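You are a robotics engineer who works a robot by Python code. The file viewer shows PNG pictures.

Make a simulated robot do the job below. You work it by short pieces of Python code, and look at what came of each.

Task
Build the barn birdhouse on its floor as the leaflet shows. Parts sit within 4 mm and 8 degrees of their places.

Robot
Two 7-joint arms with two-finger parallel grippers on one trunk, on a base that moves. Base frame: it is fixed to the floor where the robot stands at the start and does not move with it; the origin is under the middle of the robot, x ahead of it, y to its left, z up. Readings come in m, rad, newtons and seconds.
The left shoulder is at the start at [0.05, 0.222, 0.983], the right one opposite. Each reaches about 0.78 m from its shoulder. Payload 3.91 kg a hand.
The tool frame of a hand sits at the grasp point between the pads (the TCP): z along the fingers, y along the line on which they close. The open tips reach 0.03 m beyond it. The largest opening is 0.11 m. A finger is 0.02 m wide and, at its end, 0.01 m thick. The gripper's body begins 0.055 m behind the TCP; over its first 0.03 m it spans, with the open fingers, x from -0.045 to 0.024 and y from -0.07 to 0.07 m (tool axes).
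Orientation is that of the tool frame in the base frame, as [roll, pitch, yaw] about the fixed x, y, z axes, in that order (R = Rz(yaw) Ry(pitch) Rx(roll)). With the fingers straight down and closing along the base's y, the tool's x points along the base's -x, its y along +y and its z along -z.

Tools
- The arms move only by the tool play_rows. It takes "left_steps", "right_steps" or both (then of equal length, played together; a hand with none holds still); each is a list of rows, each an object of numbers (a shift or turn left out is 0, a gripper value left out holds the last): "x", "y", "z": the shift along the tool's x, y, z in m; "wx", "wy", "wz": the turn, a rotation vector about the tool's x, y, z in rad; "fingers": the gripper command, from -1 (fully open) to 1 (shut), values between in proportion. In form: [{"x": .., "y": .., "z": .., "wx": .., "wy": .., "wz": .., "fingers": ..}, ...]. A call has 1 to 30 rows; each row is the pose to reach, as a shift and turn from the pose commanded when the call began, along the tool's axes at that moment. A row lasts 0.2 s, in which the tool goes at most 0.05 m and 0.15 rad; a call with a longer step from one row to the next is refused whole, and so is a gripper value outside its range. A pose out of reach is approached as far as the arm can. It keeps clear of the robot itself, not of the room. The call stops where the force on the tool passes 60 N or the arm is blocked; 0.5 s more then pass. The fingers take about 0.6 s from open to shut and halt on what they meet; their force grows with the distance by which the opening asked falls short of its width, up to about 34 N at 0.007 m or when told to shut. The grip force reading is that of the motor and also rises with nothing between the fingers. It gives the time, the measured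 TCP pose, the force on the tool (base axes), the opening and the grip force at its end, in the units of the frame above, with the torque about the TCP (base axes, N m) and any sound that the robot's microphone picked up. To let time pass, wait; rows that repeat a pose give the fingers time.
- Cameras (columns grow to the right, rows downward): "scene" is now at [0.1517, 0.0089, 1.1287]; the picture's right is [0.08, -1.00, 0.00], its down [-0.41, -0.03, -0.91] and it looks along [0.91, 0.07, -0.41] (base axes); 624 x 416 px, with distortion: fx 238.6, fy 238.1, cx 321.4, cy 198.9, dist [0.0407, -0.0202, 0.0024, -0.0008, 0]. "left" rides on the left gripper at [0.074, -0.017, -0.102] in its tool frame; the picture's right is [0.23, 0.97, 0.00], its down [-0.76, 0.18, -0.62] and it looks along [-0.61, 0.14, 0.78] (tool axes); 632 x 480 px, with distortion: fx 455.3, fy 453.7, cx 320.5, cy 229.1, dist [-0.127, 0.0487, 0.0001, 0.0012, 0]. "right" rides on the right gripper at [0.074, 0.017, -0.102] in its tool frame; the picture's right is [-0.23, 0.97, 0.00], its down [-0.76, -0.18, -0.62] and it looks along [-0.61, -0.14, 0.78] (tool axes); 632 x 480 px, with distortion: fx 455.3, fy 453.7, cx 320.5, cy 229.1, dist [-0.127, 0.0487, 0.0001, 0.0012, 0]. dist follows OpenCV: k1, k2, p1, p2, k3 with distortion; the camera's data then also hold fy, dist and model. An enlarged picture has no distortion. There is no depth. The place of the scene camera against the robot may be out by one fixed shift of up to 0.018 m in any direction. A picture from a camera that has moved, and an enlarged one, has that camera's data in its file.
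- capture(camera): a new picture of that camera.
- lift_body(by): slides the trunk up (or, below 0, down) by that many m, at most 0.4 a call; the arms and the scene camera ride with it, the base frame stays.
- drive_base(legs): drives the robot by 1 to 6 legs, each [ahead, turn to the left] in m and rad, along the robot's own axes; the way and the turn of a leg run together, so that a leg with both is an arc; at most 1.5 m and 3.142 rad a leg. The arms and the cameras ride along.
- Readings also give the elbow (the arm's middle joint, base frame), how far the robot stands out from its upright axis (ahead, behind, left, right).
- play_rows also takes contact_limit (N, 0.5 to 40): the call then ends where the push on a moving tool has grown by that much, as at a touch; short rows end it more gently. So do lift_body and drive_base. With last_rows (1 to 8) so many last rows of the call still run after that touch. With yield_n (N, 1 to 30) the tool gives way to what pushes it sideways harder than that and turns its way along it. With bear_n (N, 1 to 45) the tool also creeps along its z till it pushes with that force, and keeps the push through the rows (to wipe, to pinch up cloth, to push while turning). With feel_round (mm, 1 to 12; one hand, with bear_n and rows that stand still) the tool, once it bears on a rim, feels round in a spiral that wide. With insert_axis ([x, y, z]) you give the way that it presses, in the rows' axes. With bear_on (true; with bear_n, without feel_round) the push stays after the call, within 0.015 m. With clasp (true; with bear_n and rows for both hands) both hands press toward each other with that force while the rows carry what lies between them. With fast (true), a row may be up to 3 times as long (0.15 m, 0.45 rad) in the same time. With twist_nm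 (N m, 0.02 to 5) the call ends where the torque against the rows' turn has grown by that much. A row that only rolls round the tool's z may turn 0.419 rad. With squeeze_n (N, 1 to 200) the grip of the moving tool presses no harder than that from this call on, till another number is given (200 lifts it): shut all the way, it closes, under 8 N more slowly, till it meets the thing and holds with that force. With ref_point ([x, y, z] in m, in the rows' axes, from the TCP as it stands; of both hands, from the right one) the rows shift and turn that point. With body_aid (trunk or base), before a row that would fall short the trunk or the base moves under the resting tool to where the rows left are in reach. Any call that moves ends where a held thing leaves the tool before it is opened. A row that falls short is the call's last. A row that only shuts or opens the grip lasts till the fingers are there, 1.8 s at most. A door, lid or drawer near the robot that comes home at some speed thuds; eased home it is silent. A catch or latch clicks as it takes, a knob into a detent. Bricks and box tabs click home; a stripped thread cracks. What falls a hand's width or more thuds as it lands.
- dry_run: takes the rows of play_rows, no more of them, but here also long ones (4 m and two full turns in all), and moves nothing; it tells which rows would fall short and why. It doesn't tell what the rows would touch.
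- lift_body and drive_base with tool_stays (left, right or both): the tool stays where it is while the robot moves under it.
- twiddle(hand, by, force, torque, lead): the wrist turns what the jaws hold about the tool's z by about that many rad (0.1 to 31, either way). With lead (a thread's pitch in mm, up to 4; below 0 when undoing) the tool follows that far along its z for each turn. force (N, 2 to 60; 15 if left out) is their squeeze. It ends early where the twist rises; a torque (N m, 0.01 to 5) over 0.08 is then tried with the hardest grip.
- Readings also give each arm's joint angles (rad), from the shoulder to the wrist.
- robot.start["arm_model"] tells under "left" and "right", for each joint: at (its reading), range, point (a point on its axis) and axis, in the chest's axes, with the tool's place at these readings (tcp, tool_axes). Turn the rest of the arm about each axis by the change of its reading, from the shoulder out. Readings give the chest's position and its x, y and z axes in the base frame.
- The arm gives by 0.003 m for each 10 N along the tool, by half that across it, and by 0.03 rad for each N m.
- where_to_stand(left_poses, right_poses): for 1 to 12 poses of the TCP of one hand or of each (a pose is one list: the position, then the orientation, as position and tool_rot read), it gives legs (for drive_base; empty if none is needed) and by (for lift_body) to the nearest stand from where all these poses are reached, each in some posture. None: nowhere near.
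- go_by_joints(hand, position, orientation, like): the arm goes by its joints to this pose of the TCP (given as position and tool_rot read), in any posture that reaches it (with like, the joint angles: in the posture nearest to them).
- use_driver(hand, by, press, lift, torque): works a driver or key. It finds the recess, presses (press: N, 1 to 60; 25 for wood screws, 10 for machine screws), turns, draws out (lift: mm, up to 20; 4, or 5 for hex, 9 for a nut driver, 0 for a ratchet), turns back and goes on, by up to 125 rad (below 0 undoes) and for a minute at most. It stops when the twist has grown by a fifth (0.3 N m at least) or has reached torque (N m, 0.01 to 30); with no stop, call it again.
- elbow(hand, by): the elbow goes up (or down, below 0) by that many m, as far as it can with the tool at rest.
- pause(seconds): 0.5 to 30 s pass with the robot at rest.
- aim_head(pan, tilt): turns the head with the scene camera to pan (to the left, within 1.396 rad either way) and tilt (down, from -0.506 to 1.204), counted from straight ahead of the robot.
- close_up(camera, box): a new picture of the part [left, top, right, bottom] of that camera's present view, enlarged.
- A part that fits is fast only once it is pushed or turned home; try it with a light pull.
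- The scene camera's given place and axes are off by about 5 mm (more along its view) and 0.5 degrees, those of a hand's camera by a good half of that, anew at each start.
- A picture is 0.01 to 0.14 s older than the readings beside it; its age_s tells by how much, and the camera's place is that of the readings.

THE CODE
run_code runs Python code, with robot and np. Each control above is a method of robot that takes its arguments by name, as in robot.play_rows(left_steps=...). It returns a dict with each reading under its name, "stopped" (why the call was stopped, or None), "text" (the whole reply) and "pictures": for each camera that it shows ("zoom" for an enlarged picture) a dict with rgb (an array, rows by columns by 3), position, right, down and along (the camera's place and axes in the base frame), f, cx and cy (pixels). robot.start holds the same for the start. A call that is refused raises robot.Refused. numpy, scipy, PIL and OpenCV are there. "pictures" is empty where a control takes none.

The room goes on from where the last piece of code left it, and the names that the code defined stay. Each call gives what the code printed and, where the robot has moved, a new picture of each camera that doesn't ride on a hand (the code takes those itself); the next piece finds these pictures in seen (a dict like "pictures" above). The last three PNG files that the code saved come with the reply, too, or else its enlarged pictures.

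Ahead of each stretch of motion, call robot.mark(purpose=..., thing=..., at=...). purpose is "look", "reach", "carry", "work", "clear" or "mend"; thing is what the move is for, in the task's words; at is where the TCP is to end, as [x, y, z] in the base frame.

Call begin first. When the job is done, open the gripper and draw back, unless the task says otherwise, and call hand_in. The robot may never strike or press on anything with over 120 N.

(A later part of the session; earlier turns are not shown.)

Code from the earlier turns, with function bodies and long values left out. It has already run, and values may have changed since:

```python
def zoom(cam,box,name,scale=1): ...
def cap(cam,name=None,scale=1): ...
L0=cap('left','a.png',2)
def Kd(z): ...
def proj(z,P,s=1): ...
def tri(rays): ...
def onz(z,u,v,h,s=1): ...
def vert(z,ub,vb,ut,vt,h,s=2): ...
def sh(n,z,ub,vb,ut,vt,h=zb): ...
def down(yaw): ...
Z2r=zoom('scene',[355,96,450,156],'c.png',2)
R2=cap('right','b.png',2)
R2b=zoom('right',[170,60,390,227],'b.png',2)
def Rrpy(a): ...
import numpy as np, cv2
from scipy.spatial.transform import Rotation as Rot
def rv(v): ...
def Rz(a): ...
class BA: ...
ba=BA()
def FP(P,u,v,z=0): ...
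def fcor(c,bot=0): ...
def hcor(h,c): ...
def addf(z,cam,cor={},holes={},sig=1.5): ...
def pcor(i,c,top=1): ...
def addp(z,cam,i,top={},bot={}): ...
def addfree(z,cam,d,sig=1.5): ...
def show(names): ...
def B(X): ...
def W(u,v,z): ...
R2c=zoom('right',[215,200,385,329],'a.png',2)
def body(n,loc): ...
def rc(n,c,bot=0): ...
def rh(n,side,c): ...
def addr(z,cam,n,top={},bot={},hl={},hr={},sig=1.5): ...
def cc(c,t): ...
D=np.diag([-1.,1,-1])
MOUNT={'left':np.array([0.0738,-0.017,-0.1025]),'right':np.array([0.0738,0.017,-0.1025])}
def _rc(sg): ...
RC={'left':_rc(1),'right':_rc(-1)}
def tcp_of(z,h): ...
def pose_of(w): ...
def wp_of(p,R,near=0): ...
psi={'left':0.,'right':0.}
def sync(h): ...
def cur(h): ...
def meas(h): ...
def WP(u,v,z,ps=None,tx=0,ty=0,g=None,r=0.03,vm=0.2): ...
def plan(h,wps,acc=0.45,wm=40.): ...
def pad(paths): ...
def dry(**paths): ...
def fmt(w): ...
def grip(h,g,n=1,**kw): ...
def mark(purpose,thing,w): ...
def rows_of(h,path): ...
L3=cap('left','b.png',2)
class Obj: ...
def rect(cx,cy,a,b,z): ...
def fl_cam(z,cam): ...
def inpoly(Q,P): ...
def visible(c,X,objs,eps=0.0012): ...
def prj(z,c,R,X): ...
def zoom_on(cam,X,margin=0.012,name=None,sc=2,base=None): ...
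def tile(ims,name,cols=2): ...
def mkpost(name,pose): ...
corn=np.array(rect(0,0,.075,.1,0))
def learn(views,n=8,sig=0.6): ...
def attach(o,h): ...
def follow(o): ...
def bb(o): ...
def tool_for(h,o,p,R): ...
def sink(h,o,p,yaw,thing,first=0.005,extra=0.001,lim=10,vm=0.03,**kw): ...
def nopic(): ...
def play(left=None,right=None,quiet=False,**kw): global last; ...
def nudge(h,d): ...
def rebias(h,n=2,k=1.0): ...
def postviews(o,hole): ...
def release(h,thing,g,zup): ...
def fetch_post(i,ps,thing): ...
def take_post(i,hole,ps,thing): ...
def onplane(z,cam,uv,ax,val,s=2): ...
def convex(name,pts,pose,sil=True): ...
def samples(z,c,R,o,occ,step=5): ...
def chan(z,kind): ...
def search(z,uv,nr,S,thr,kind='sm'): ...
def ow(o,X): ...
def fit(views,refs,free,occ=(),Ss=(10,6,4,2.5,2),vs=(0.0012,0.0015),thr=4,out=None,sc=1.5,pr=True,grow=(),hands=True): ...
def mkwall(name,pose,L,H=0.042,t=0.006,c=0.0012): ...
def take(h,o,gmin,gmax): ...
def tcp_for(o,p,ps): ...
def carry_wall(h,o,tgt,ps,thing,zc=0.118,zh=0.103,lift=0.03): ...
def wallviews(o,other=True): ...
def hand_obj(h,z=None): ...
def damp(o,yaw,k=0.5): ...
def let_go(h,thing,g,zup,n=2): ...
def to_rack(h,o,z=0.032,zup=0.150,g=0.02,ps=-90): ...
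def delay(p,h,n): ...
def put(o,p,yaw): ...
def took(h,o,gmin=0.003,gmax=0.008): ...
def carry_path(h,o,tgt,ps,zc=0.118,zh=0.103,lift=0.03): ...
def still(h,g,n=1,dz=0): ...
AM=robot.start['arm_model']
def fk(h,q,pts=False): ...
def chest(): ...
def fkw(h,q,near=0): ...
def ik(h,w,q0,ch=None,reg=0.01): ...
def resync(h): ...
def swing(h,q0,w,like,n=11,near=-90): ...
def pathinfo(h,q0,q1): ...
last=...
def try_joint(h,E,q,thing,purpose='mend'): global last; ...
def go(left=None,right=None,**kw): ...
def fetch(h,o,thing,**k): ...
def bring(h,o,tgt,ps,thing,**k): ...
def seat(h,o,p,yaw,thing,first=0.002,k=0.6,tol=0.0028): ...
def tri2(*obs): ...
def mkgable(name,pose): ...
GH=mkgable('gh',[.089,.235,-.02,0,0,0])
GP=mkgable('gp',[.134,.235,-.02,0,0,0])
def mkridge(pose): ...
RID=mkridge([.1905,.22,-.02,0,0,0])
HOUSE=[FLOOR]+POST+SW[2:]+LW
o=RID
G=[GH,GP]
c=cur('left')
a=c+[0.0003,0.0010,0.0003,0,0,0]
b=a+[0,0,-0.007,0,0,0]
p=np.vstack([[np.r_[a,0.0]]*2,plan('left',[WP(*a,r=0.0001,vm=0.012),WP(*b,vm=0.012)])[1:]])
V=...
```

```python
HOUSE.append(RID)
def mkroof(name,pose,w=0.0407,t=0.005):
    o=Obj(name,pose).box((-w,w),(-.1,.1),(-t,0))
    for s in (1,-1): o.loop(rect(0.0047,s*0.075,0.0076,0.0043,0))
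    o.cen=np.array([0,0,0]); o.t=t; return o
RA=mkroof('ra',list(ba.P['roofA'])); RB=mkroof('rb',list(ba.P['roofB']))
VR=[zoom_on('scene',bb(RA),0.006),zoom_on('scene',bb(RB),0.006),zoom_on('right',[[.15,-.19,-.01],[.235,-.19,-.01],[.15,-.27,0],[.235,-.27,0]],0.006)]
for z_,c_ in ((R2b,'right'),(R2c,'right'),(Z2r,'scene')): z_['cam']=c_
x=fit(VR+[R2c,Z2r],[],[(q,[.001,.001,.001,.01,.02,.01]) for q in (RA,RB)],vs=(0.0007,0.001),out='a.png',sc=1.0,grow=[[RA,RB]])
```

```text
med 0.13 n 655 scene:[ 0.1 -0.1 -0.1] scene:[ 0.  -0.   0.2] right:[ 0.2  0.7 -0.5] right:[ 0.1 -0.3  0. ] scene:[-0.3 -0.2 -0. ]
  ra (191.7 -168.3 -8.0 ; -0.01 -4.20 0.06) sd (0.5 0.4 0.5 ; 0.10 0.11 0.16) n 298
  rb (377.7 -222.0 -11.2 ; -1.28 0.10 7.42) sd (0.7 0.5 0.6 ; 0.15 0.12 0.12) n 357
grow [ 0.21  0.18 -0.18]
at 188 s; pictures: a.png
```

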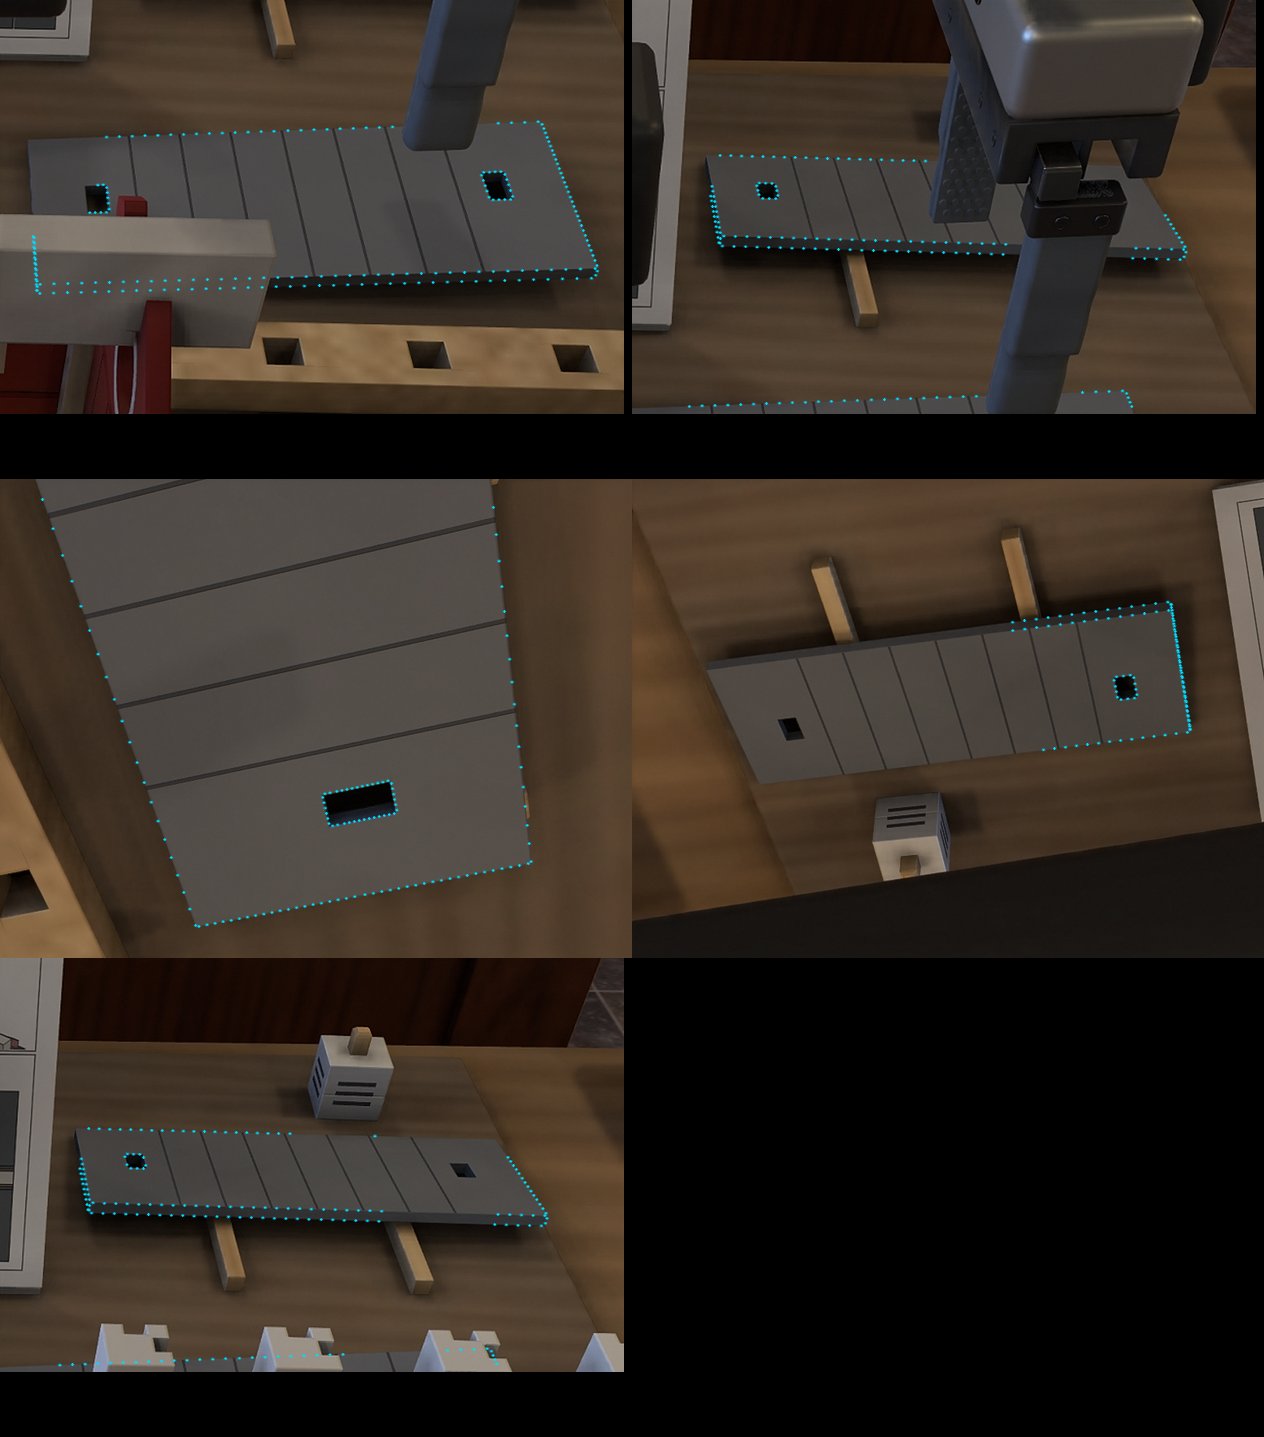

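```python
PW=0.0409
def Ry(a): return rv([0,np.radians(a),0])
def roof_pose(side,al=0,lift=0,v0=-0.0005,u0=0.0002):
    # front (side -1) in its own frame, mirrored by a half turn for the back
    R0=Ry(-35); s,n=R0[:,0],R0[:,2]; peg=np.array([-0.0376,0,0.0837+0.0321]); p=peg+n*0.005-s*0.0047
    piv=np.array([-0.062,0,0.0837+0.015]); dR=Ry(-al); p=piv+dR@(p-piv)+n*lift; R=dR@R0
    if al:  # keep the hole's lower rim at the same place along the slope as when seated
        rim=p+R@np.array([0.0047-0.0076,0,-0.005]); p=p-s*((rim-peg)@s+0.0076-0.0001)
    if side>0: p=Rz(np.pi)@p; R=Rz(np.pi)@R
    return p+[u0,v0,0],R
def twp(p,R,gp,gR,near):
    Rf=Rz(ba.P['floor'][3]); return wp_of(W(*(p+R@gp)),Rf@R@gR,near)
for al,lift in ((0,0),(7,0.001),(8,0.001),(9,0.0005),(9,0.0015),(10,0.0005)):
    p,R=roof_pose(-1,al,lift); R0=Ry(-35); peg=np.array([-0.0374,0,0.1158])
    tip=[p+R@np.array([PW+0.002+t,0,-0.0045]) for t in (0,0.010)]; cor=(np.array([-0.006,0,0.1533])-p)@R
    hs=[((p+R@np.array([0.0047+a,0,b])-peg)@R0)[[0,2]]*1000 for a in (-0.0076,0.0076) for b in (-0.005,0)]
    print(al,lift,'tip',[(t[[0,2]]*1000).round(1) for t in tip],'ridge corner in panel frame',((cor[[0,2]]-[PW,0])*1000).round(1),'hole',np.round(hs,1).tolist())
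gpA=np.array([0,-0.0295,0.0255]); gRA=Rz(-np.pi/2)@D
wA=twp(RA.p,RA.R,gpA,gRA,-90); print(fmt(wA))
wF=twp(*roof_pose(-1,9,0.0005),gpA,gRA,-90); wFh=twp(*roof_pose(-1,9,0.022),gpA,gRA,-90); print(fmt(wF),fmt(wFh))
test=plan('right',[WP(*wA),WP(wA[0],wA[1],0.10,-90,-4,0),WP(0.05,-0.22,0.22,-90,0,-15),WP(-0.08,-0.12,0.21,-90,0,-40),WP(*wFh),WP(*wF)])
dry(right=test); nopic()
```

```text
0 0 tip [array([ -6.4, 138.1]), array([  1.8, 143.9])] ridge corner in panel frame [11.   7.7] hole [[-7.6, -0.0], [-7.6, 5.0], [7.6, -0.0], [7.6, 5.0]]
7 0.001 tip [array([-12. , 145.6]), array([ -4.5, 152.2])] ridge corner in panel frame [11.6 -2.7] hole [[-7.5, 3.7], [-8.1, 8.7], [7.6, 5.6], [7.0, 10.5]]
8 0.001 tip [array([-12.7, 146.4]), array([ -5.4, 153.3])] ridge corner in panel frame [11.6 -4.1] hole [[-7.5, 4.1], [-8.2, 9.0], [7.6, 6.2], [6.9, 11.2]]
9 0.0005 tip [array([-13.2, 146.9]), array([ -6. , 153.9])] ridge corner in panel frame [11.6 -4.9] hole [[-7.5, 4.0], [-8.3, 8.9], [7.5, 6.3], [6.7, 11.3]]
9 0.0015 tip [array([-13.8, 147.7]), array([ -6.6, 154.7])] ridge corner in panel frame [11.5 -5.9] hole [[-7.5, 5.0], [-8.3, 9.9], [7.5, 7.3], [6.7, 12.3]]
10 0.0005 tip [array([-14. , 147.8]), array([ -6.9, 154.9])] ridge corner in panel frame [11.5 -6.3] hole [[-7.5, 4.4], [-8.4, 9.3], [7.5, 7.0], [6.6, 11.9]]
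(191.7 -195.9 19.5 ; -90.01 -4.20 0.06)
(-64.9 -30.0 138.7 ; -90.00 -0.00 -44.00) (-77.3 -30.0 156.3 ; -90.00 -0.00 -44.00)
rows [17] right hand would fall short: row 13, 14 (row 13: joint 4 at its end (1 is at the shoulder); short by 0.028 m and 0.07 rad; another posture of the arm reaches the last pose; with body_aid the robot looks for a place from which the rows are in reach)
at 188 s; pictures: scene, a.png
```

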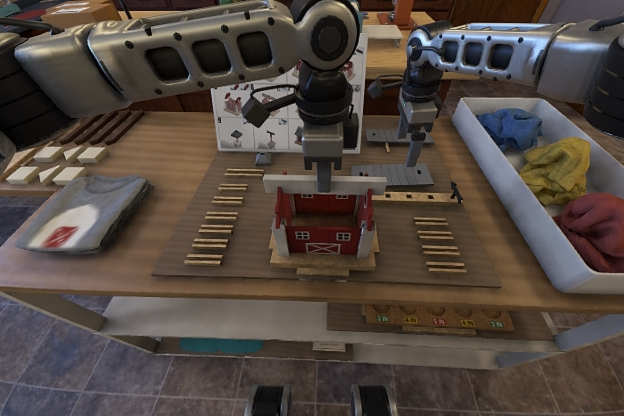

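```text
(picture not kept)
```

```python
def base_now():
    x,y,hd=last['robot x, y, heading']; cp,cR=chest(); b=B(np.array([cp[0],cp[1],0.])); return np.array([b[0],b[1],np.degrees(np.arctan2(cR[1,0],cR[0,0])-ba.P['floor'][3])])
print(base_now())
def wrist_d(q4):
    q=np.array(AM['right']['at']); q[3]=q4; P=fk('right',q,True)[2]; return np.linalg.norm(P[5]-P[1])
print([(a,round(wrist_d(a),4)) for a in (0.035,0.1,0.2,0.3,0.4,0.6,2.4,2.5)])
def stand_of(legs):
    u,v,hd=base_now(); hd=np.radians(hd)
    for d,t in legs:
        if abs(t)<1e-9: u+=d*np.cos(hd); v+=d*np.sin(hd)
        else: u+=d/t*(np.sin(hd+t)-np.sin(hd)); v-=d/t*(np.cos(hd+t)-np.cos(hd))
        hd+=t
    return np.round([u,v,np.degrees(hd)],3)
def p6(w): p,R=pose_of(w); return [float(a) for a in np.r_[p,Rot.from_matrix(R).as_euler('xyz')]]
wBack=twp(*roof_pose(1,9,0.0005),np.array([0,0.0,0.0255]),Rz(np.pi/2)@D,-90); print(fmt(wBack))
for name,ws in (('rake',[[0.368,-0.222,0.011,-90,0,0]]),('vert',[[0.378,-0.222,0.011,-90,0,0]]),('4deg',[[0.380,-0.222,0.014,-90,0,4]]),('7deg',[[0.381,-0.222,0.014,-90,0,7.4]]),('back',[wBack]),('both',[[0.368,-0.222,0.011,-90,0,0],wBack]),('u.33',[[0.33,-0.222,0.011,-90,0,0]]),('u.35',[[0.35,-0.222,0.011,-90,0,0]])):
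    r=robot.where_to_stand(right_poses=[p6(w) for w in ws]); print(name,r['legs'],r['by'],stand_of(r['legs']) if r['legs'] is not None else None)
nopic()
```

```text
[-0.42   -0.0085  2.1668]
[(0.035, np.float64(0.5863)), (0.1, np.float64(0.5869)), (0.2, np.float64(0.5867)), (0.3, np.float64(0.585)), (0.4, np.float64(0.5819)), (0.6, np.float64(0.5713)), (2.4, np.float64(0.2495)), (2.5, np.float64(0.2227))]
(65.3 -0.5 138.7 ; -90.00 0.00 44.00)
rake None None None
vert None None None
4deg None None None
7deg None None None
back [[-0.075, 0.0], [0.0, 1.047]] 0.0 [-0.495 -0.011 62.155]
both None None None
u.33 None None None
u.35 None None None
at 188 s; pictures: scene, a.png
```

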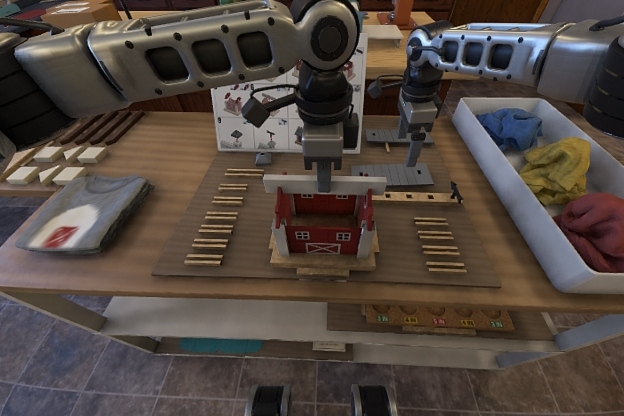

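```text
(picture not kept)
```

```python
def finger_fit(h,zs,g,out=None):
    p,R=tcp_of(zs[0],h); o=Obj('fing'); o.p=B(p); o.R=Rz(ba.P['floor'][3]).T@R; p0,R0=o.p.copy(),o.R.copy(); o.cen=np.zeros(3)
    for s in (1,-1):
        y=s*g/2; o.E+=[(np.array([.01,y,.027]),np.array([.01,y,-.012])),(np.array([.008,y,.03]),np.array([-.008,y,.03])),(np.array([-.01,y,.027]),np.array([-.01,y,0.0]))]
        o.E+=[(np.array([.008,y+s*.001,.03]),np.array([.008,y+s*.001,.0300001]))]
    for z in zs: z['cam']=h
    fit(zs,[],[(o,[.002,.002,.002,.003,.003,.003])],vs=(1e-6,1e-6),hands=False,pr=False,out=out,sc=1.2,Ss=(14,8,5,3,2),thr=2)
    print(h,g,'true tool in nominal tool frame',((o.p-p0)@R0*1000).round(1),np.degrees(Rot.from_matrix(R0.T@o.R).as_rotvec()).round(2))
Fa=zoom('right',[110,150,270,272],'b.png'); Fb=zoom('right',[440,80,600,202],'b.png')
finger_fit('right',[Fa,Fb],0.0993,'a.png')
finger_fit('right',[dict(R2)],0.1099); finger_fit('left',[dict(L3)],0.1099); finger_fit('left',[dict(L0)],0.1099)
import os; os.remove('b.png')
```

```text
right 0.0993 true tool in nominal tool frame [ 0.4 -0.1 -2.1] [-0.01  0.11  0.03]
right 0.1099 true tool in nominal tool frame [ 0.1  0.1 -2.3] [ 0.    0.02 -0.02]
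left 0.1099 true tool in nominal tool frame [ 0.  -0.1 -2.1] [ 0.05  0.03 -0.02]
left 0.1099 true tool in nominal tool frame [-0.3 -0.  -1.7] [ 0.04  0.03 -0.03]
at 188 s; pictures: a.png
```

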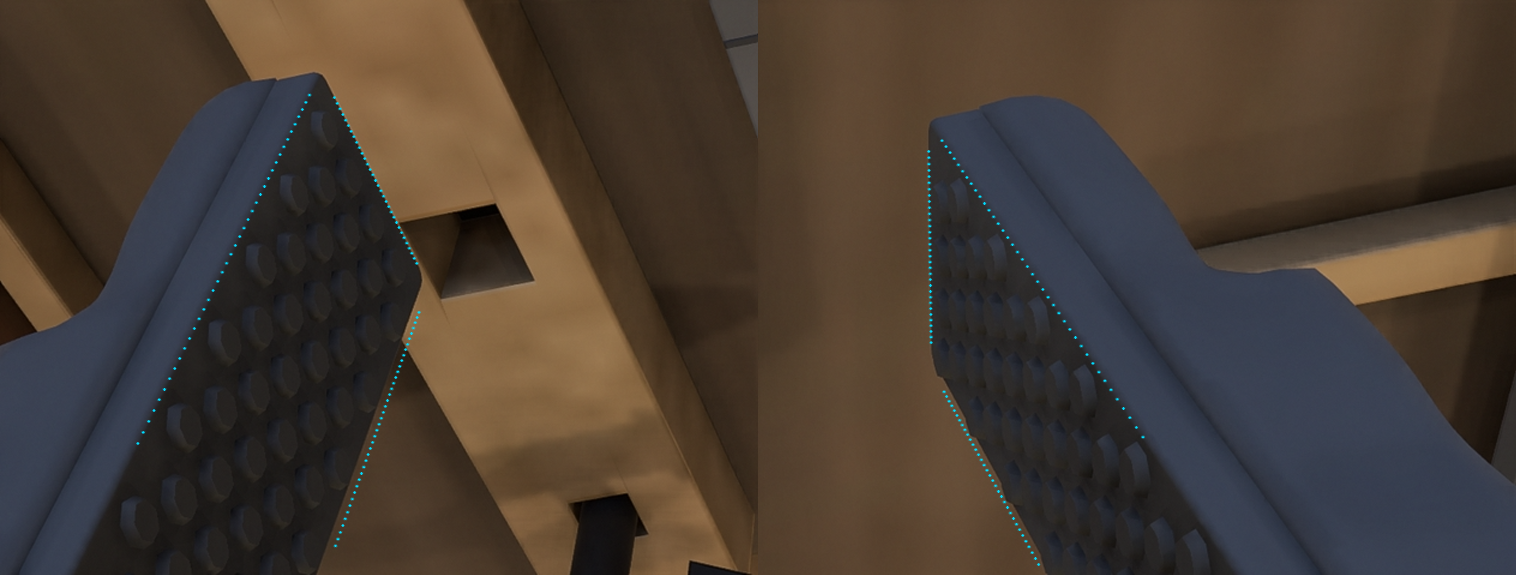

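```python
RA=mkroof('ra',np.r_[RA.p,Rot.from_matrix(RA.R).as_rotvec()],PW); RB=mkroof('rb',np.r_[RB.p,Rot.from_matrix(RB.R).as_rotvec()],PW)
let_go('left','ridge beam',0.028,0.21)
c=cur('left')
pl=plan('left',[WP(c[0],c[1],0.22,None,r=0.02,vm=0.1),WP(0.0,0.21,0.20,-90,-30,0,g=0.11)])
gpA=np.array([0,-0.030,0.0235]); wA=twp(RA.p,RA.R,gpA,gRA,-90); wA2=twp(RA.p,RA.R,gpA+[0,0,0.03],gRA,-90); print(fmt(wA))
pr=plan('right',[WP(*wA2,g=0.096,r=0.01,vm=0.1),WP(*wA,vm=0.05)]); pr=delay(pr,'right',max(0,len(pl)-len(pr)))
mark('reach','first roof panel',wA); go(left=pl,right=pr)
def panel_in_tool(o,h,views,refs=(),out=None,sig=[.001,.001,.001,.01,.01,.01]):
    fit(views,list(refs),[(o,sig)],vs=(0.0008,0.001),out=out,sc=1.0,occ=HOUSE if not refs else ())
    z=[v for v in views if v['cam']==h][0]; c,R=z['c']; cc=ba.P['cam_'+h]; Rn=R@rv(cc[3:]).T; pn=c-Rn@cc[:3]; Rt=Rn@RC[h].T; pt=pn-Rt@MOUNT[h]
    o.rel=(Rt.T@(o.p-pt),Rt.T@o.R); o.hand=h
    print('tool in part frame',(o.R.T@(pt-o.p)*1000).round(1),fmt(wp_of(W(0,0,0),Rz(ba.P['floor'][3])@o.R.T@Rt,psi[h]))[14:])
V=[dict(cap('right'),cam='right'),zoom_on('scene',bb(RA),0.006)]
panel_in_tool(RA,'right',V,out='a.png')
L5=cap('left','b.png')
```

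```text
(191.7 -196.5 17.6 ; -90.01 -4.20 0.06)
left t 191.2 cmd (-0.0 210.0 200.0 ; -90.00 -30.00 -0.00) err (0.5 0.3 0.2 ; -0.20 -0.26 0.26) F [0.1 0.3 0. ] gap 0.1099 0.1 q [ 1.3  1.  -1.1  1.8  1.9 -1.5 -0.9]
right t 191.2 cmd (191.7 -196.5 17.6 ; -90.01 -4.20 0.06) err (-1.1 -1.2 -1.9 ; -0.34 0.07 0.04) F [0.  0.2 0.1] gap 0.0962 0.1 q [ 1.4  0.2 -1.9  0.6 -1.4  1.3 -1.2]
med 0.21 n 202 right:[0.7 0.8 0.1] scene:[-0.4 -0.4  0.1]
  ra (191.3 -168.9 -8.3 ; -0.01 -4.24 0.02) sd (0.5 0.6 0.5 ; 0.12 0.14 0.19) n 202
tool in part frame [  0.4 -30.8  21. ]  -90.25 0.12 0.06)
at 191 s; pictures: scene, a.png, b.png
```

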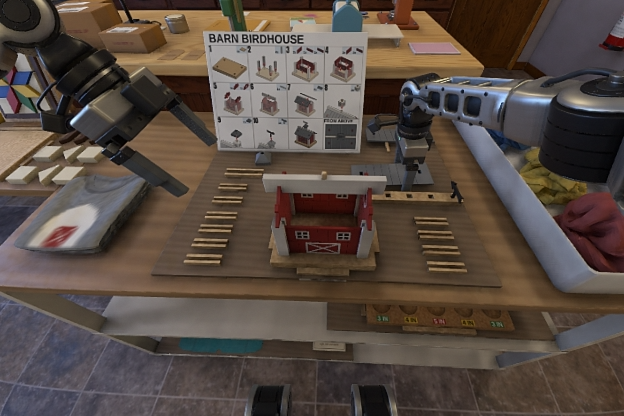

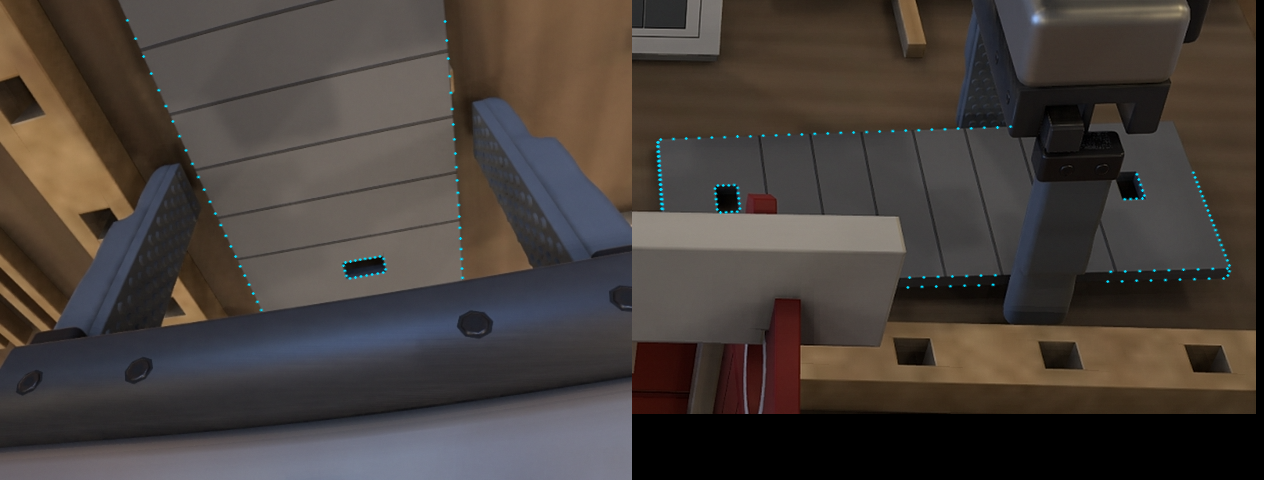

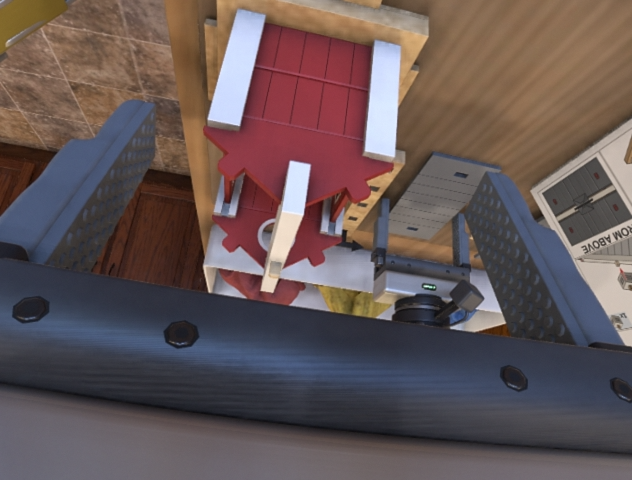

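```python
c=cur('right'); w=c+[-0.0003,0,0.0022,0.2,0,0]
mark('reach','first roof panel',w); play(right=np.array([np.r_[w,0.090],np.r_[w,0.087]]),quiet=True); grip('right',0.0); print(last['right_elbow'])
V=[dict(cap('right'),cam='right'),zoom_on('scene',bb(RA),0.006)]
panel_in_tool(RA,'right',V)
V=[zoom_on('left',bb(GP),0.006),zoom_on('left',[[-.07,.075,.095],[0,.075,.15]],0.004),zoom_on('scene',np.vstack([corn,bb(GH),bb(GP),bb(RID)]),0.006)]
for q in G: q.kind='sm'
x=fit(V,[q for q in HOUSE if q not in G+[RID]],[(q,[.0005,.0005,.0005,.01,.005,.005]) for q in G+[RID]],out='a.png',sc=1.25)
```

```text
right t 193.3 cmd (191.4 -196.5 19.8 ; -89.81 -4.20 0.06) err (0.7 0.3 -0.6 ; -0.05 -0.31 -0.01) F [-0.   0.7  0.5] gap 0.081 33.9 q [ 1.4  0.2 -1.9  0.6 -1.4  1.3 -1.2]
[0.6147, -0.0751, 1.0625]
med 0.24 n 206 right:[ 0.2  0.2 -0.5] scene:[-0.4 -0.3  0.2]
  ra (191.5 -168.7 -7.9 ; -0.07 -4.10 0.13) sd (0.5 0.6 0.5 ; 0.12 0.13 0.19) n 206
tool in part frame [  0.5 -29.7  24.1]  -89.68 -0.45 -0.06)
med 0.35 n 2336 left:[-0.1  1.4 -1.2] left:[-0.3  1.4 -1.2] scene:[-0.4 -0.4  0.3]
  gh (0.4 -75.7 83.8 ; 89.95 0.18 0.26) sd (0.1 0.2 0.1 ; 0.16 0.25 0.11) n 173
  gp (0.1 74.7 84.0 ; -90.06 -0.08 0.13) sd (0.1 0.1 0.1 ; 0.11 0.15 0.07) n 465
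  ridge (0.4 -0.3 122.1 ; 0.21 -0.08 0.22) sd (0.1 0.1 0.2 ; 0.05 0.08 0.10) n 450
at 193 s; pictures: scene, a.png
```

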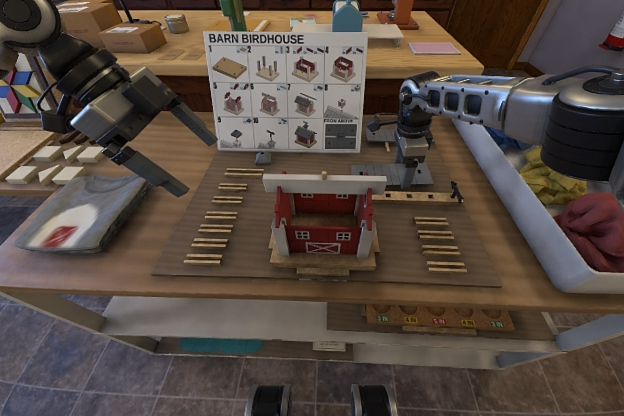

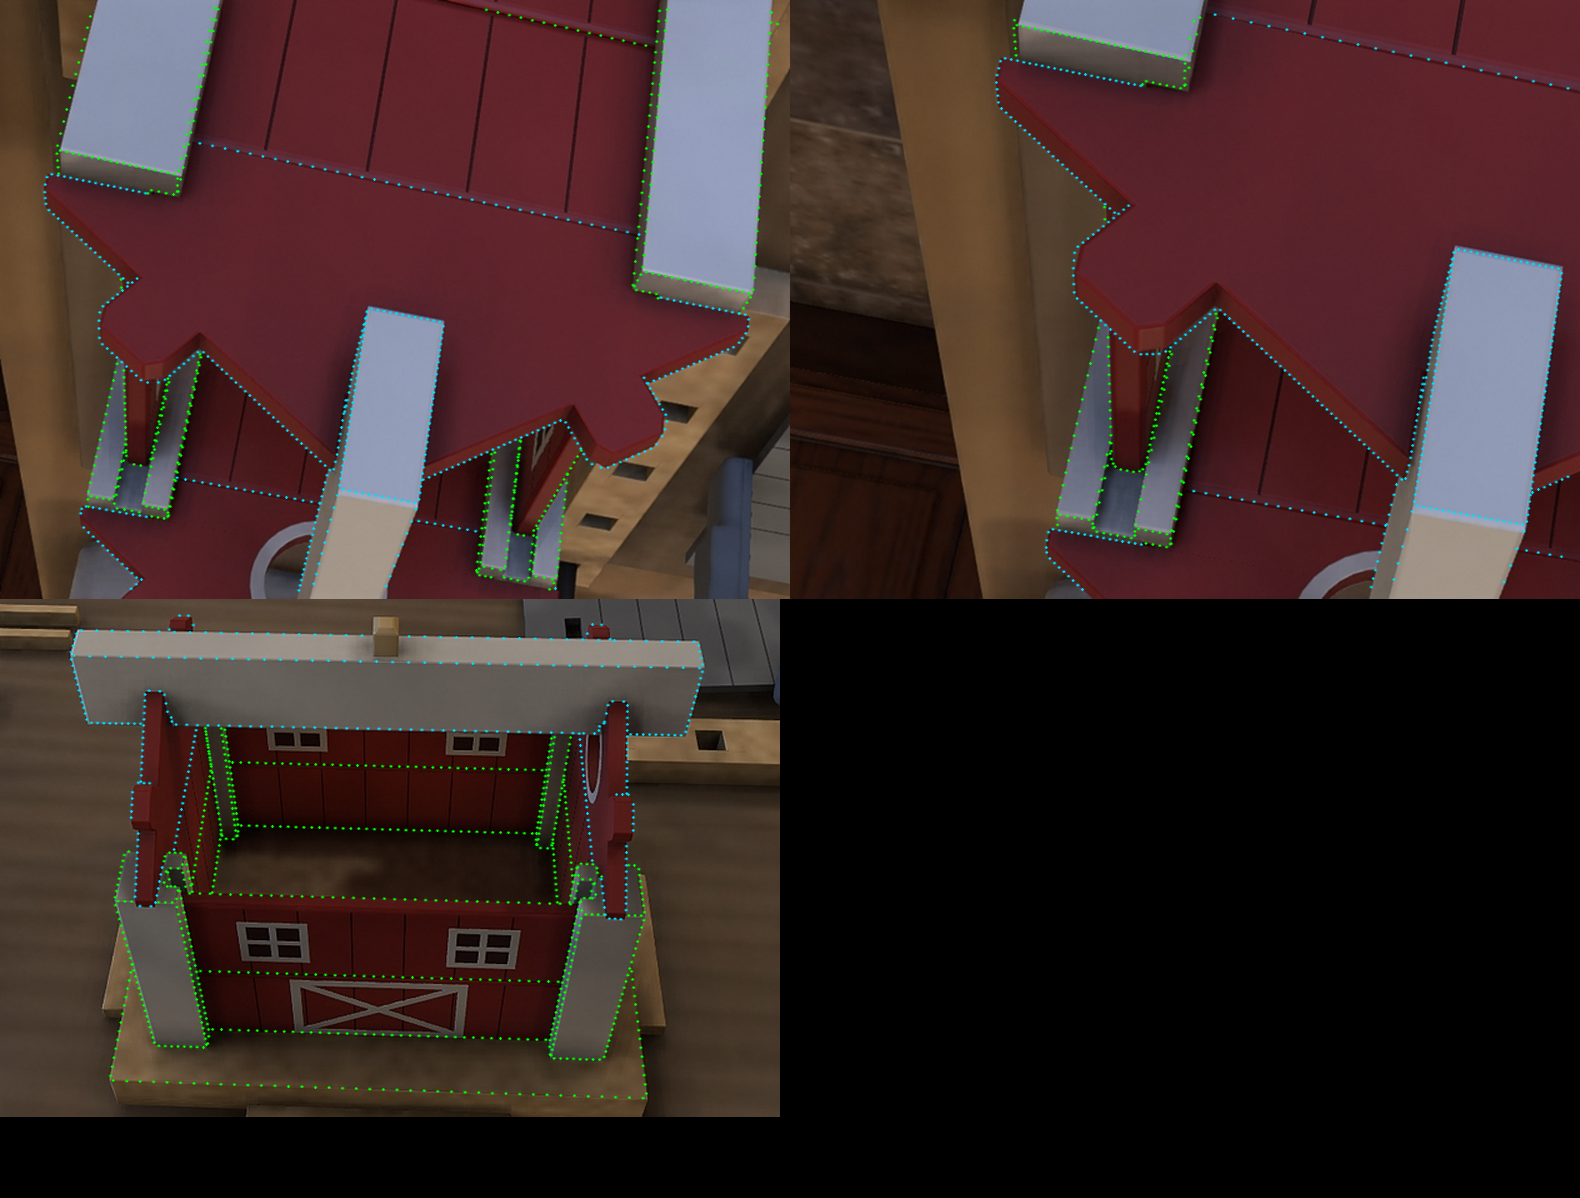

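```python
from scipy.spatial import cKDTree
def cloud(o,step=0.004):
    P=[]
    for F in o.F:
        for i in range(len(F)):
            a,b=F[i],F[(i+1)%len(F)]; P.append(np.linspace(a,b,max(2,int(np.linalg.norm(b-a)/step))))
        if len(F)==4:
            n1=max(2,int(np.linalg.norm(F[1]-F[0])/step)); n2=max(2,int(np.linalg.norm(F[3]-F[0])/step))
            P.append(np.array([F[0]+(F[1]-F[0])*s+(F[3]-F[0])*t for s in np.linspace(0,1,n1) for t in np.linspace(0,1,n2)]))
    return np.vstack(P)
def hand_cloud(h,g):
    o=Obj('h')
    for sg in (1,-1):
        o.box((-.01,.01),sorted((sg*g/2,sg*(g/2+.010))),(0.006,.029)); o.box((-.0125,.0125),sorted((sg*g/2,sg*(g/2+.018))),(-.055,.006))
    A=cloud(o,0.003); o=Obj('h').box((-.046,.024),(-.072,.072),(-.12,-.055)).box((-.05,.05),(-.05,.05),(-.24,-.12)).box((.05,.11),(-.045,.045),(-.15,-.085))
    return np.vstack([A,cloud(o,0.008)])
def tool_f(w): p,R=pose_of(w); return B(p),Rz(ba.P['floor'][3]).T@R
def clearance(h,path,o=None,env=None,g=None):
    T=cKDTree(np.vstack([q.w(cloud(q,0.003)) for q in (env or HOUSE)])); C=cloud(o)@o.rel[1].T+o.rel[0] if o else None; out=[]
    for w in path:
        p,R=tool_f(w); Hc=hand_cloud(h,g or max(w[6],0.0))@R.T+p
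        out.append((round(T.query(Hc)[0].min()*1000),round(T.query(C@R.T+p)[0].min()*1000) if o else None))
    print('clear (hand,part) mm',out)
def held_wp(o,p,R,near):
    Rt=R@o.rel[1].T; return wp_of(W(*(p-Rt@o.rel[0])),Rz(ba.P['floor'][3])@Rt,near)
o=RA; c=cur('right'); wFh=held_wp(o,*roof_pose(-1,9.5,0.017),-90); wFh2=held_wp(o,*roof_pose(-1,9.5,0.065),-90); print(fmt(wFh))
p=plan('right',[WP(c[0],c[1],0.07,*c[3:6],r=0.03,vm=0.07),WP(0.14,-0.15,0.25,-90,0,-8,r=0.06,vm=0.16),WP(-0.06,-0.035,0.25,-90,0,-36,r=0.04,vm=0.16),WP(*wFh2,r=0.02,vm=0.1),WP(*wFh,vm=0.05)])
clearance('right',p,o,g=0.082); dry(right=p); nopic()
```

```text
(-73.4 -30.2 151.6 ; -89.87 -0.50 -44.56)
clear (hand,part) mm [(84, 75), (86, 75), (90, 77), (98, 84), (105, 80), (103, 71), (102, 71), (104, 79), (104, 87), (93, 91), (76, 79), (59, 60), (51, 47), (50, 44), (58, 50), (70, 61), (78, 67), (73, 66), (66, 62), (60, 56), (50, 46), (41, 35), (33, 26), (25, 16), (18, 9)]
rows [25] every row is in reach
at 193 s; pictures: scene, a.png
```

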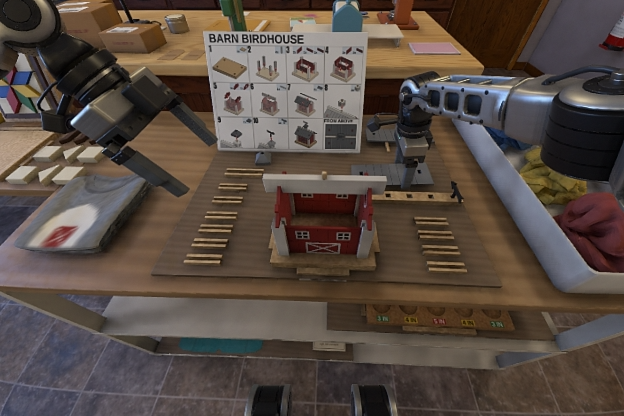

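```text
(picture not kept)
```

```python
mark('carry','first roof panel',p[-1]); go(right=p); follow(o); print(last['right_elbow'],last['chest position'])
def roofviews(o):
    return [zoom_on('left',np.vstack([bb(GP),bb(o)[bb(o)[:,1]>0]]),0.006),zoom_on('scene',np.vstack([corn,bb(GH),bb(GP),bb(o)]),0.006),dict(cap('right'),cam='right')]
V=roofviews(o)
x=fit(V,HOUSE,[(o,[.002,.002,.002,.01,.01,.01])],out='a.png',sc=1.2)
tp,tR=roof_pose(-1,9.5,0.017); print('off along s,v,n',((o.p-tp)@Ry(-35)*1000).round(1))
```

```text
right t 198.6 cmd (-73.4 -30.2 151.6 ; -89.87 -0.50 -44.56) err (1.9 1.8 -2.2 ; 0.06 -0.28 -0.16) F [ 0.  -1.  -1.2] gap 0.081 34.2 q [ 1.9  0.1 -2.1  2.3 -2.2  1.6  0.8]
[0.6169, -0.0368, 1.2059] [0.355, 0.2769, 1.1135]
med 0.31 n 1087 left:[ 0.4  0.8 -1.2] scene:[ 0.2 -0.4 -0.3] right:[-0.2 -0.3 -0.6]
  ra (-55.2 1.1 131.5 ; -0.08 -0.40 -44.56) sd (0.1 0.3 0.1 ; 0.06 0.07 0.08) n 288
off along s,v,n [-0.1  1.6 -3. ]
at 199 s; pictures: scene, a.png
```

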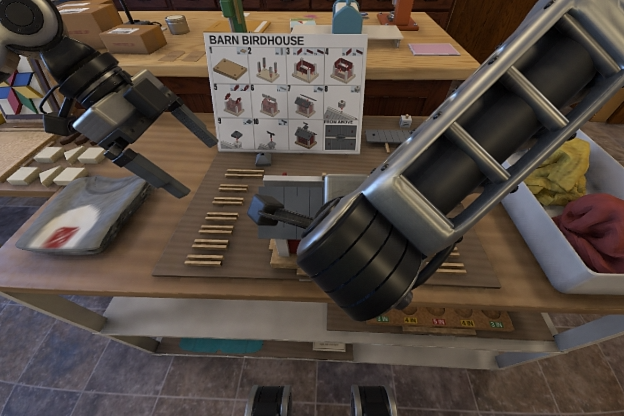

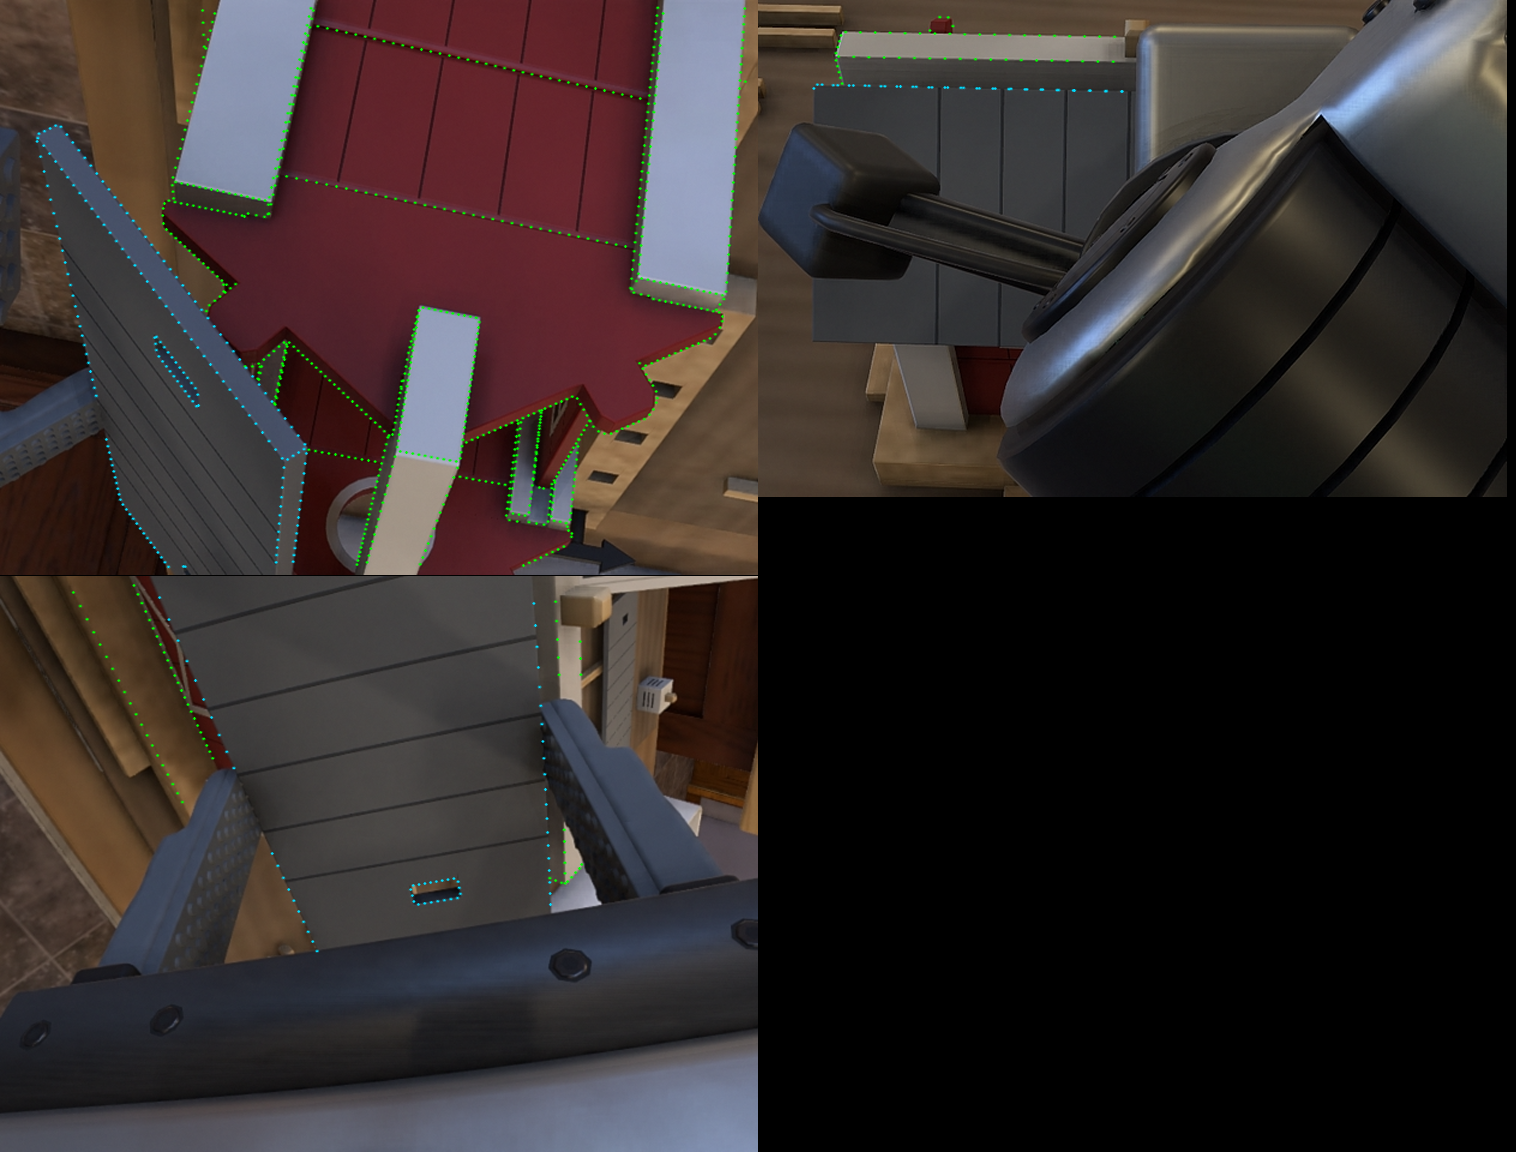

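```python
a=tool_for('right',o,*roof_pose(-1,9.5,0.0115,u0=0.0003)); b=tool_for('right',o,*roof_pose(-1,9.5,0.0005,u0=0.0003))
p=plan('right',[WP(*a,r=0.001,vm=0.012),WP(*b,vm=0.012)]); attach(o,'right')
mark('carry','first roof panel',b); r=play(right=p,contact_limit=5); follow(o)
V=roofviews(o)
x=fit(V,HOUSE,[(o,[.002,.002,.002,.01,.01,.01])])
tp,tR=roof_pose(-1,9.5,0.0,u0=0.0003); print('off along s,v,n',((o.p-tp)@Ry(-35)*1000).round(1))
tile([V[0],V[2]],'a.png')
```

```text
ra in tool [29.8 -0.8 24. ]
right t 200.4 cmd (-65.4 -32.0 140.4 ; -89.79 -0.10 -44.50) err (1.4 3.2 -1.2 ; 0.01 -0.61 -0.25) F [-0.4 -0.7 -0.6] gap 0.081 33.6 q [ 1.9  0.1 -2.1  2.3 -2.3  1.5  0.8]
med 0.36 n 1017 left:[ 0.5  1.4 -0.4] scene:[ 0.2 -0.4 -0.3] right:[-0.8 -0.8  0.2]
  ra (-47.7 -0.3 121.3 ; -0.13 -0.29 -44.51) sd (0.1 0.3 0.1 ; 0.06 0.08 0.08) n 280
off along s,v,n [0.1 0.2 1.4]
at 200 s; pictures: scene, a.png
```

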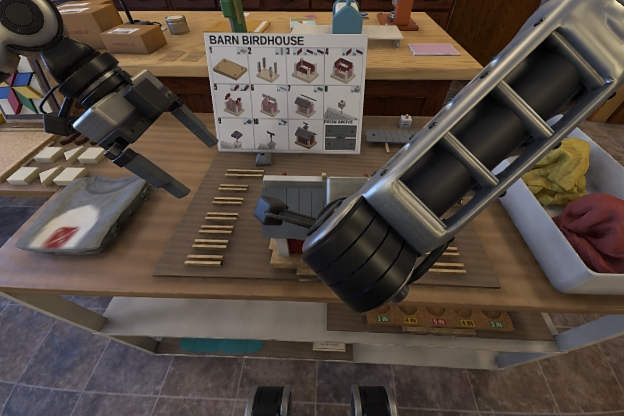

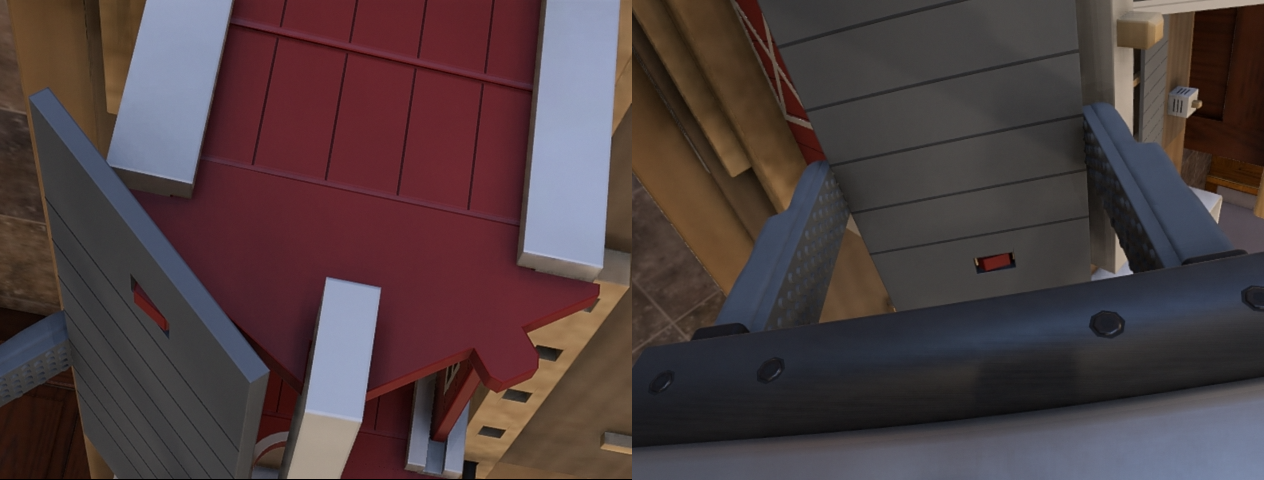

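```python
c=cur('right'); n=Ry(-35)[:,2]; w=c.copy(); w[:3]-=n*0.0008
mark('clear','first roof panel',w); play(right=np.array([np.r_[w,0.0]]+[np.r_[w,0.087]]*3))
o.p,o.R=roof_pose(-1,0,0,u0=0.0003)
V=roofviews(o)
x=fit(V,HOUSE,[(o,[.002,.002,.002,.02,.05,.02])])
tp,tR=roof_pose(-1,0,0.0,u0=0.0003); print('off along s,v,n',((o.p-tp)@Ry(-35)*1000).round(1))
tile([V[0],V[2]],'a.png')
```

```text
right t 201.5 cmd (-64.9 -32.0 139.8 ; -89.79 -0.10 -44.50) err (-0.0 2.4 -1.7 ; -0.30 -0.26 -0.12) F [-1.1  0.3  0.7] gap 0.0868 0.0 q [ 1.9  0.1 -2.1  2.3 -2.3  1.5  0.8]
med 0.31 n 1024 left:[-0.2  1.4 -0.4] scene:[ 0.2 -0.3 -0.4] right:[ 0.8 -1.  -0.2]
  ra (-44.8 -0.3 117.4 ; 0.06 0.21 -34.82) sd (0.1 0.3 0.1 ; 0.05 0.06 0.09) n 280
off along s,v,n [-0.5  0.2  0.7]
at 202 s; pictures: scene, a.png
```

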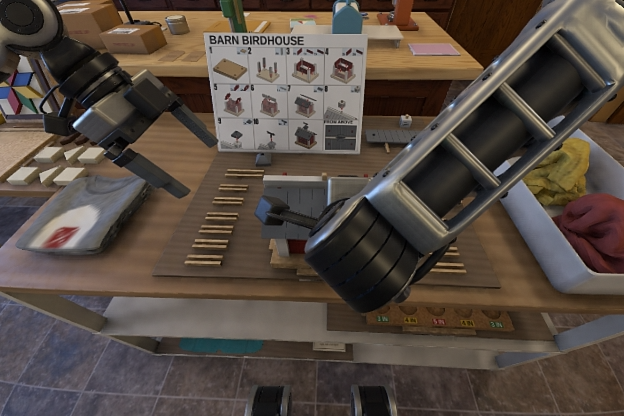

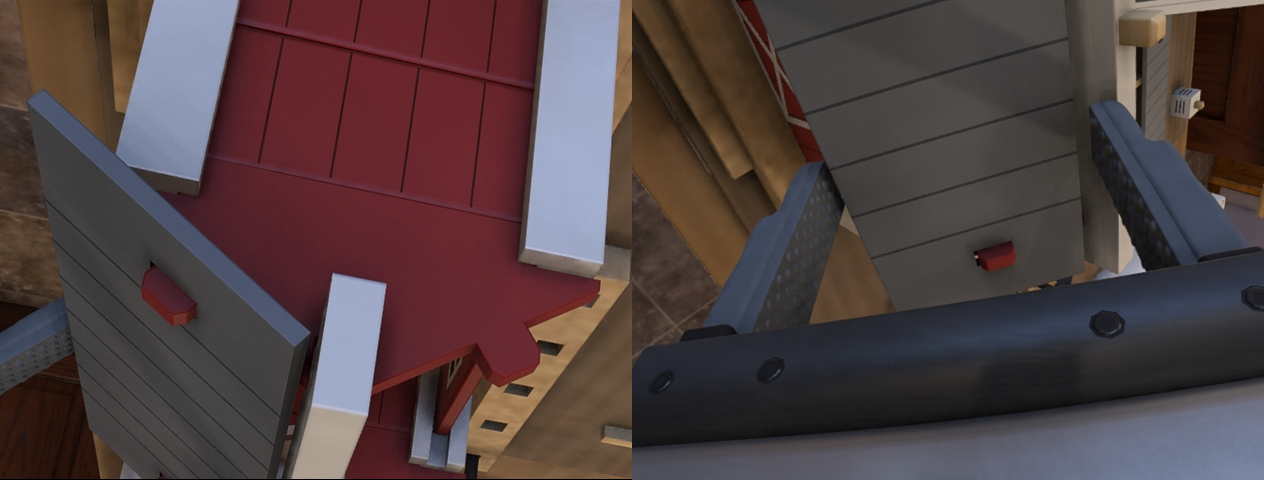

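```python
HOUSE.append(RA)
def emu(h,path,hd,dz=0,head=None):
    """dry run of a floor-frame path as if the base had turned in place to heading hd and the trunk had moved by dz; head: rows played before the turn"""
    b=base_now(); cp,_=chest(); Rr=Rz(np.radians(b[2]-hd)); out=[] if head is None else list(head); near=psi[h] if head is None else head[-1][3]
    for w in path:
        p,R=pose_of(w); p=Rr@(p-cp)+cp-[0,0,dz]; q=wp_of(p,Rr@R,w[3]+b[2]-hd); out.append(np.r_[q,w[6]])
    return robot.dry_run(**{h+'_steps':rows_of(h,np.array(out))})['text'][:330]
def g7(w,g=0.05): return np.r_[w,g]
c=cur('right'); up=c.copy(); up[:3]+=Ry(-44.5)[:,2]*0.04
head=[g7(up),g7([-0.05,-0.04,0.25,-90,0,-36]),g7([0.10,-0.17,0.22,-130,0,-15])]
gB=np.array([0,0,0.024]); gRB=Rz(-1.5*np.pi)@D
wb=twp(*roof_pose(1,9.5,0.0005),gB,gRB,-90); wb2=twp(*roof_pose(1,9.5,0.06),gB,gRB,-90); print(fmt(wb))
S_drag=[g7(w) for w in ([0.10,-0.17,0.22,-130,0,-15],[0.25,-0.21,0.12,-180,0,-30],[0.345,-0.22,0.02,-180,0,-35],[0.30,-0.22,0.02,-180,0,-35])]
S_pick=[g7(w) for w in ([0.30,-0.22,0.08,-210,0,-20],[0.32,-0.22,0.08,-270,0,0],[0.32,-0.22,0.016,-270,0,0],[0.31,-0.22,0.10,-270,0,0],[0.2,-0.15,0.2,-180,0,10],[0.12,-0.03,0.2,-100,0,38],wb2,wb)]
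S_cup=[g7(w) for w in (wb2,[0.22,-0.15,0.18,-140,0,0],[0.38,-0.25,0.08,-180,0,-45],[0.44,-0.258,0.012,-180,0,-50])]
for hd in (40,50,60):
    for dz in (0,-0.06):
        print(hd,dz,emu('right',S_drag+S_pick+S_cup,hd,dz,head))
nopic()
```

```text
(64.6 -0.5 137.6 ; -90.00 0.00 44.50)
40 0 every row is in reach
40 -0.06 every row is in reach
50 0 every row is in reach
50 -0.06 every row is in reach
60 0 every row is in reach
60 -0.06 every row is in reach
at 202 s; pictures: scene, a.png
```

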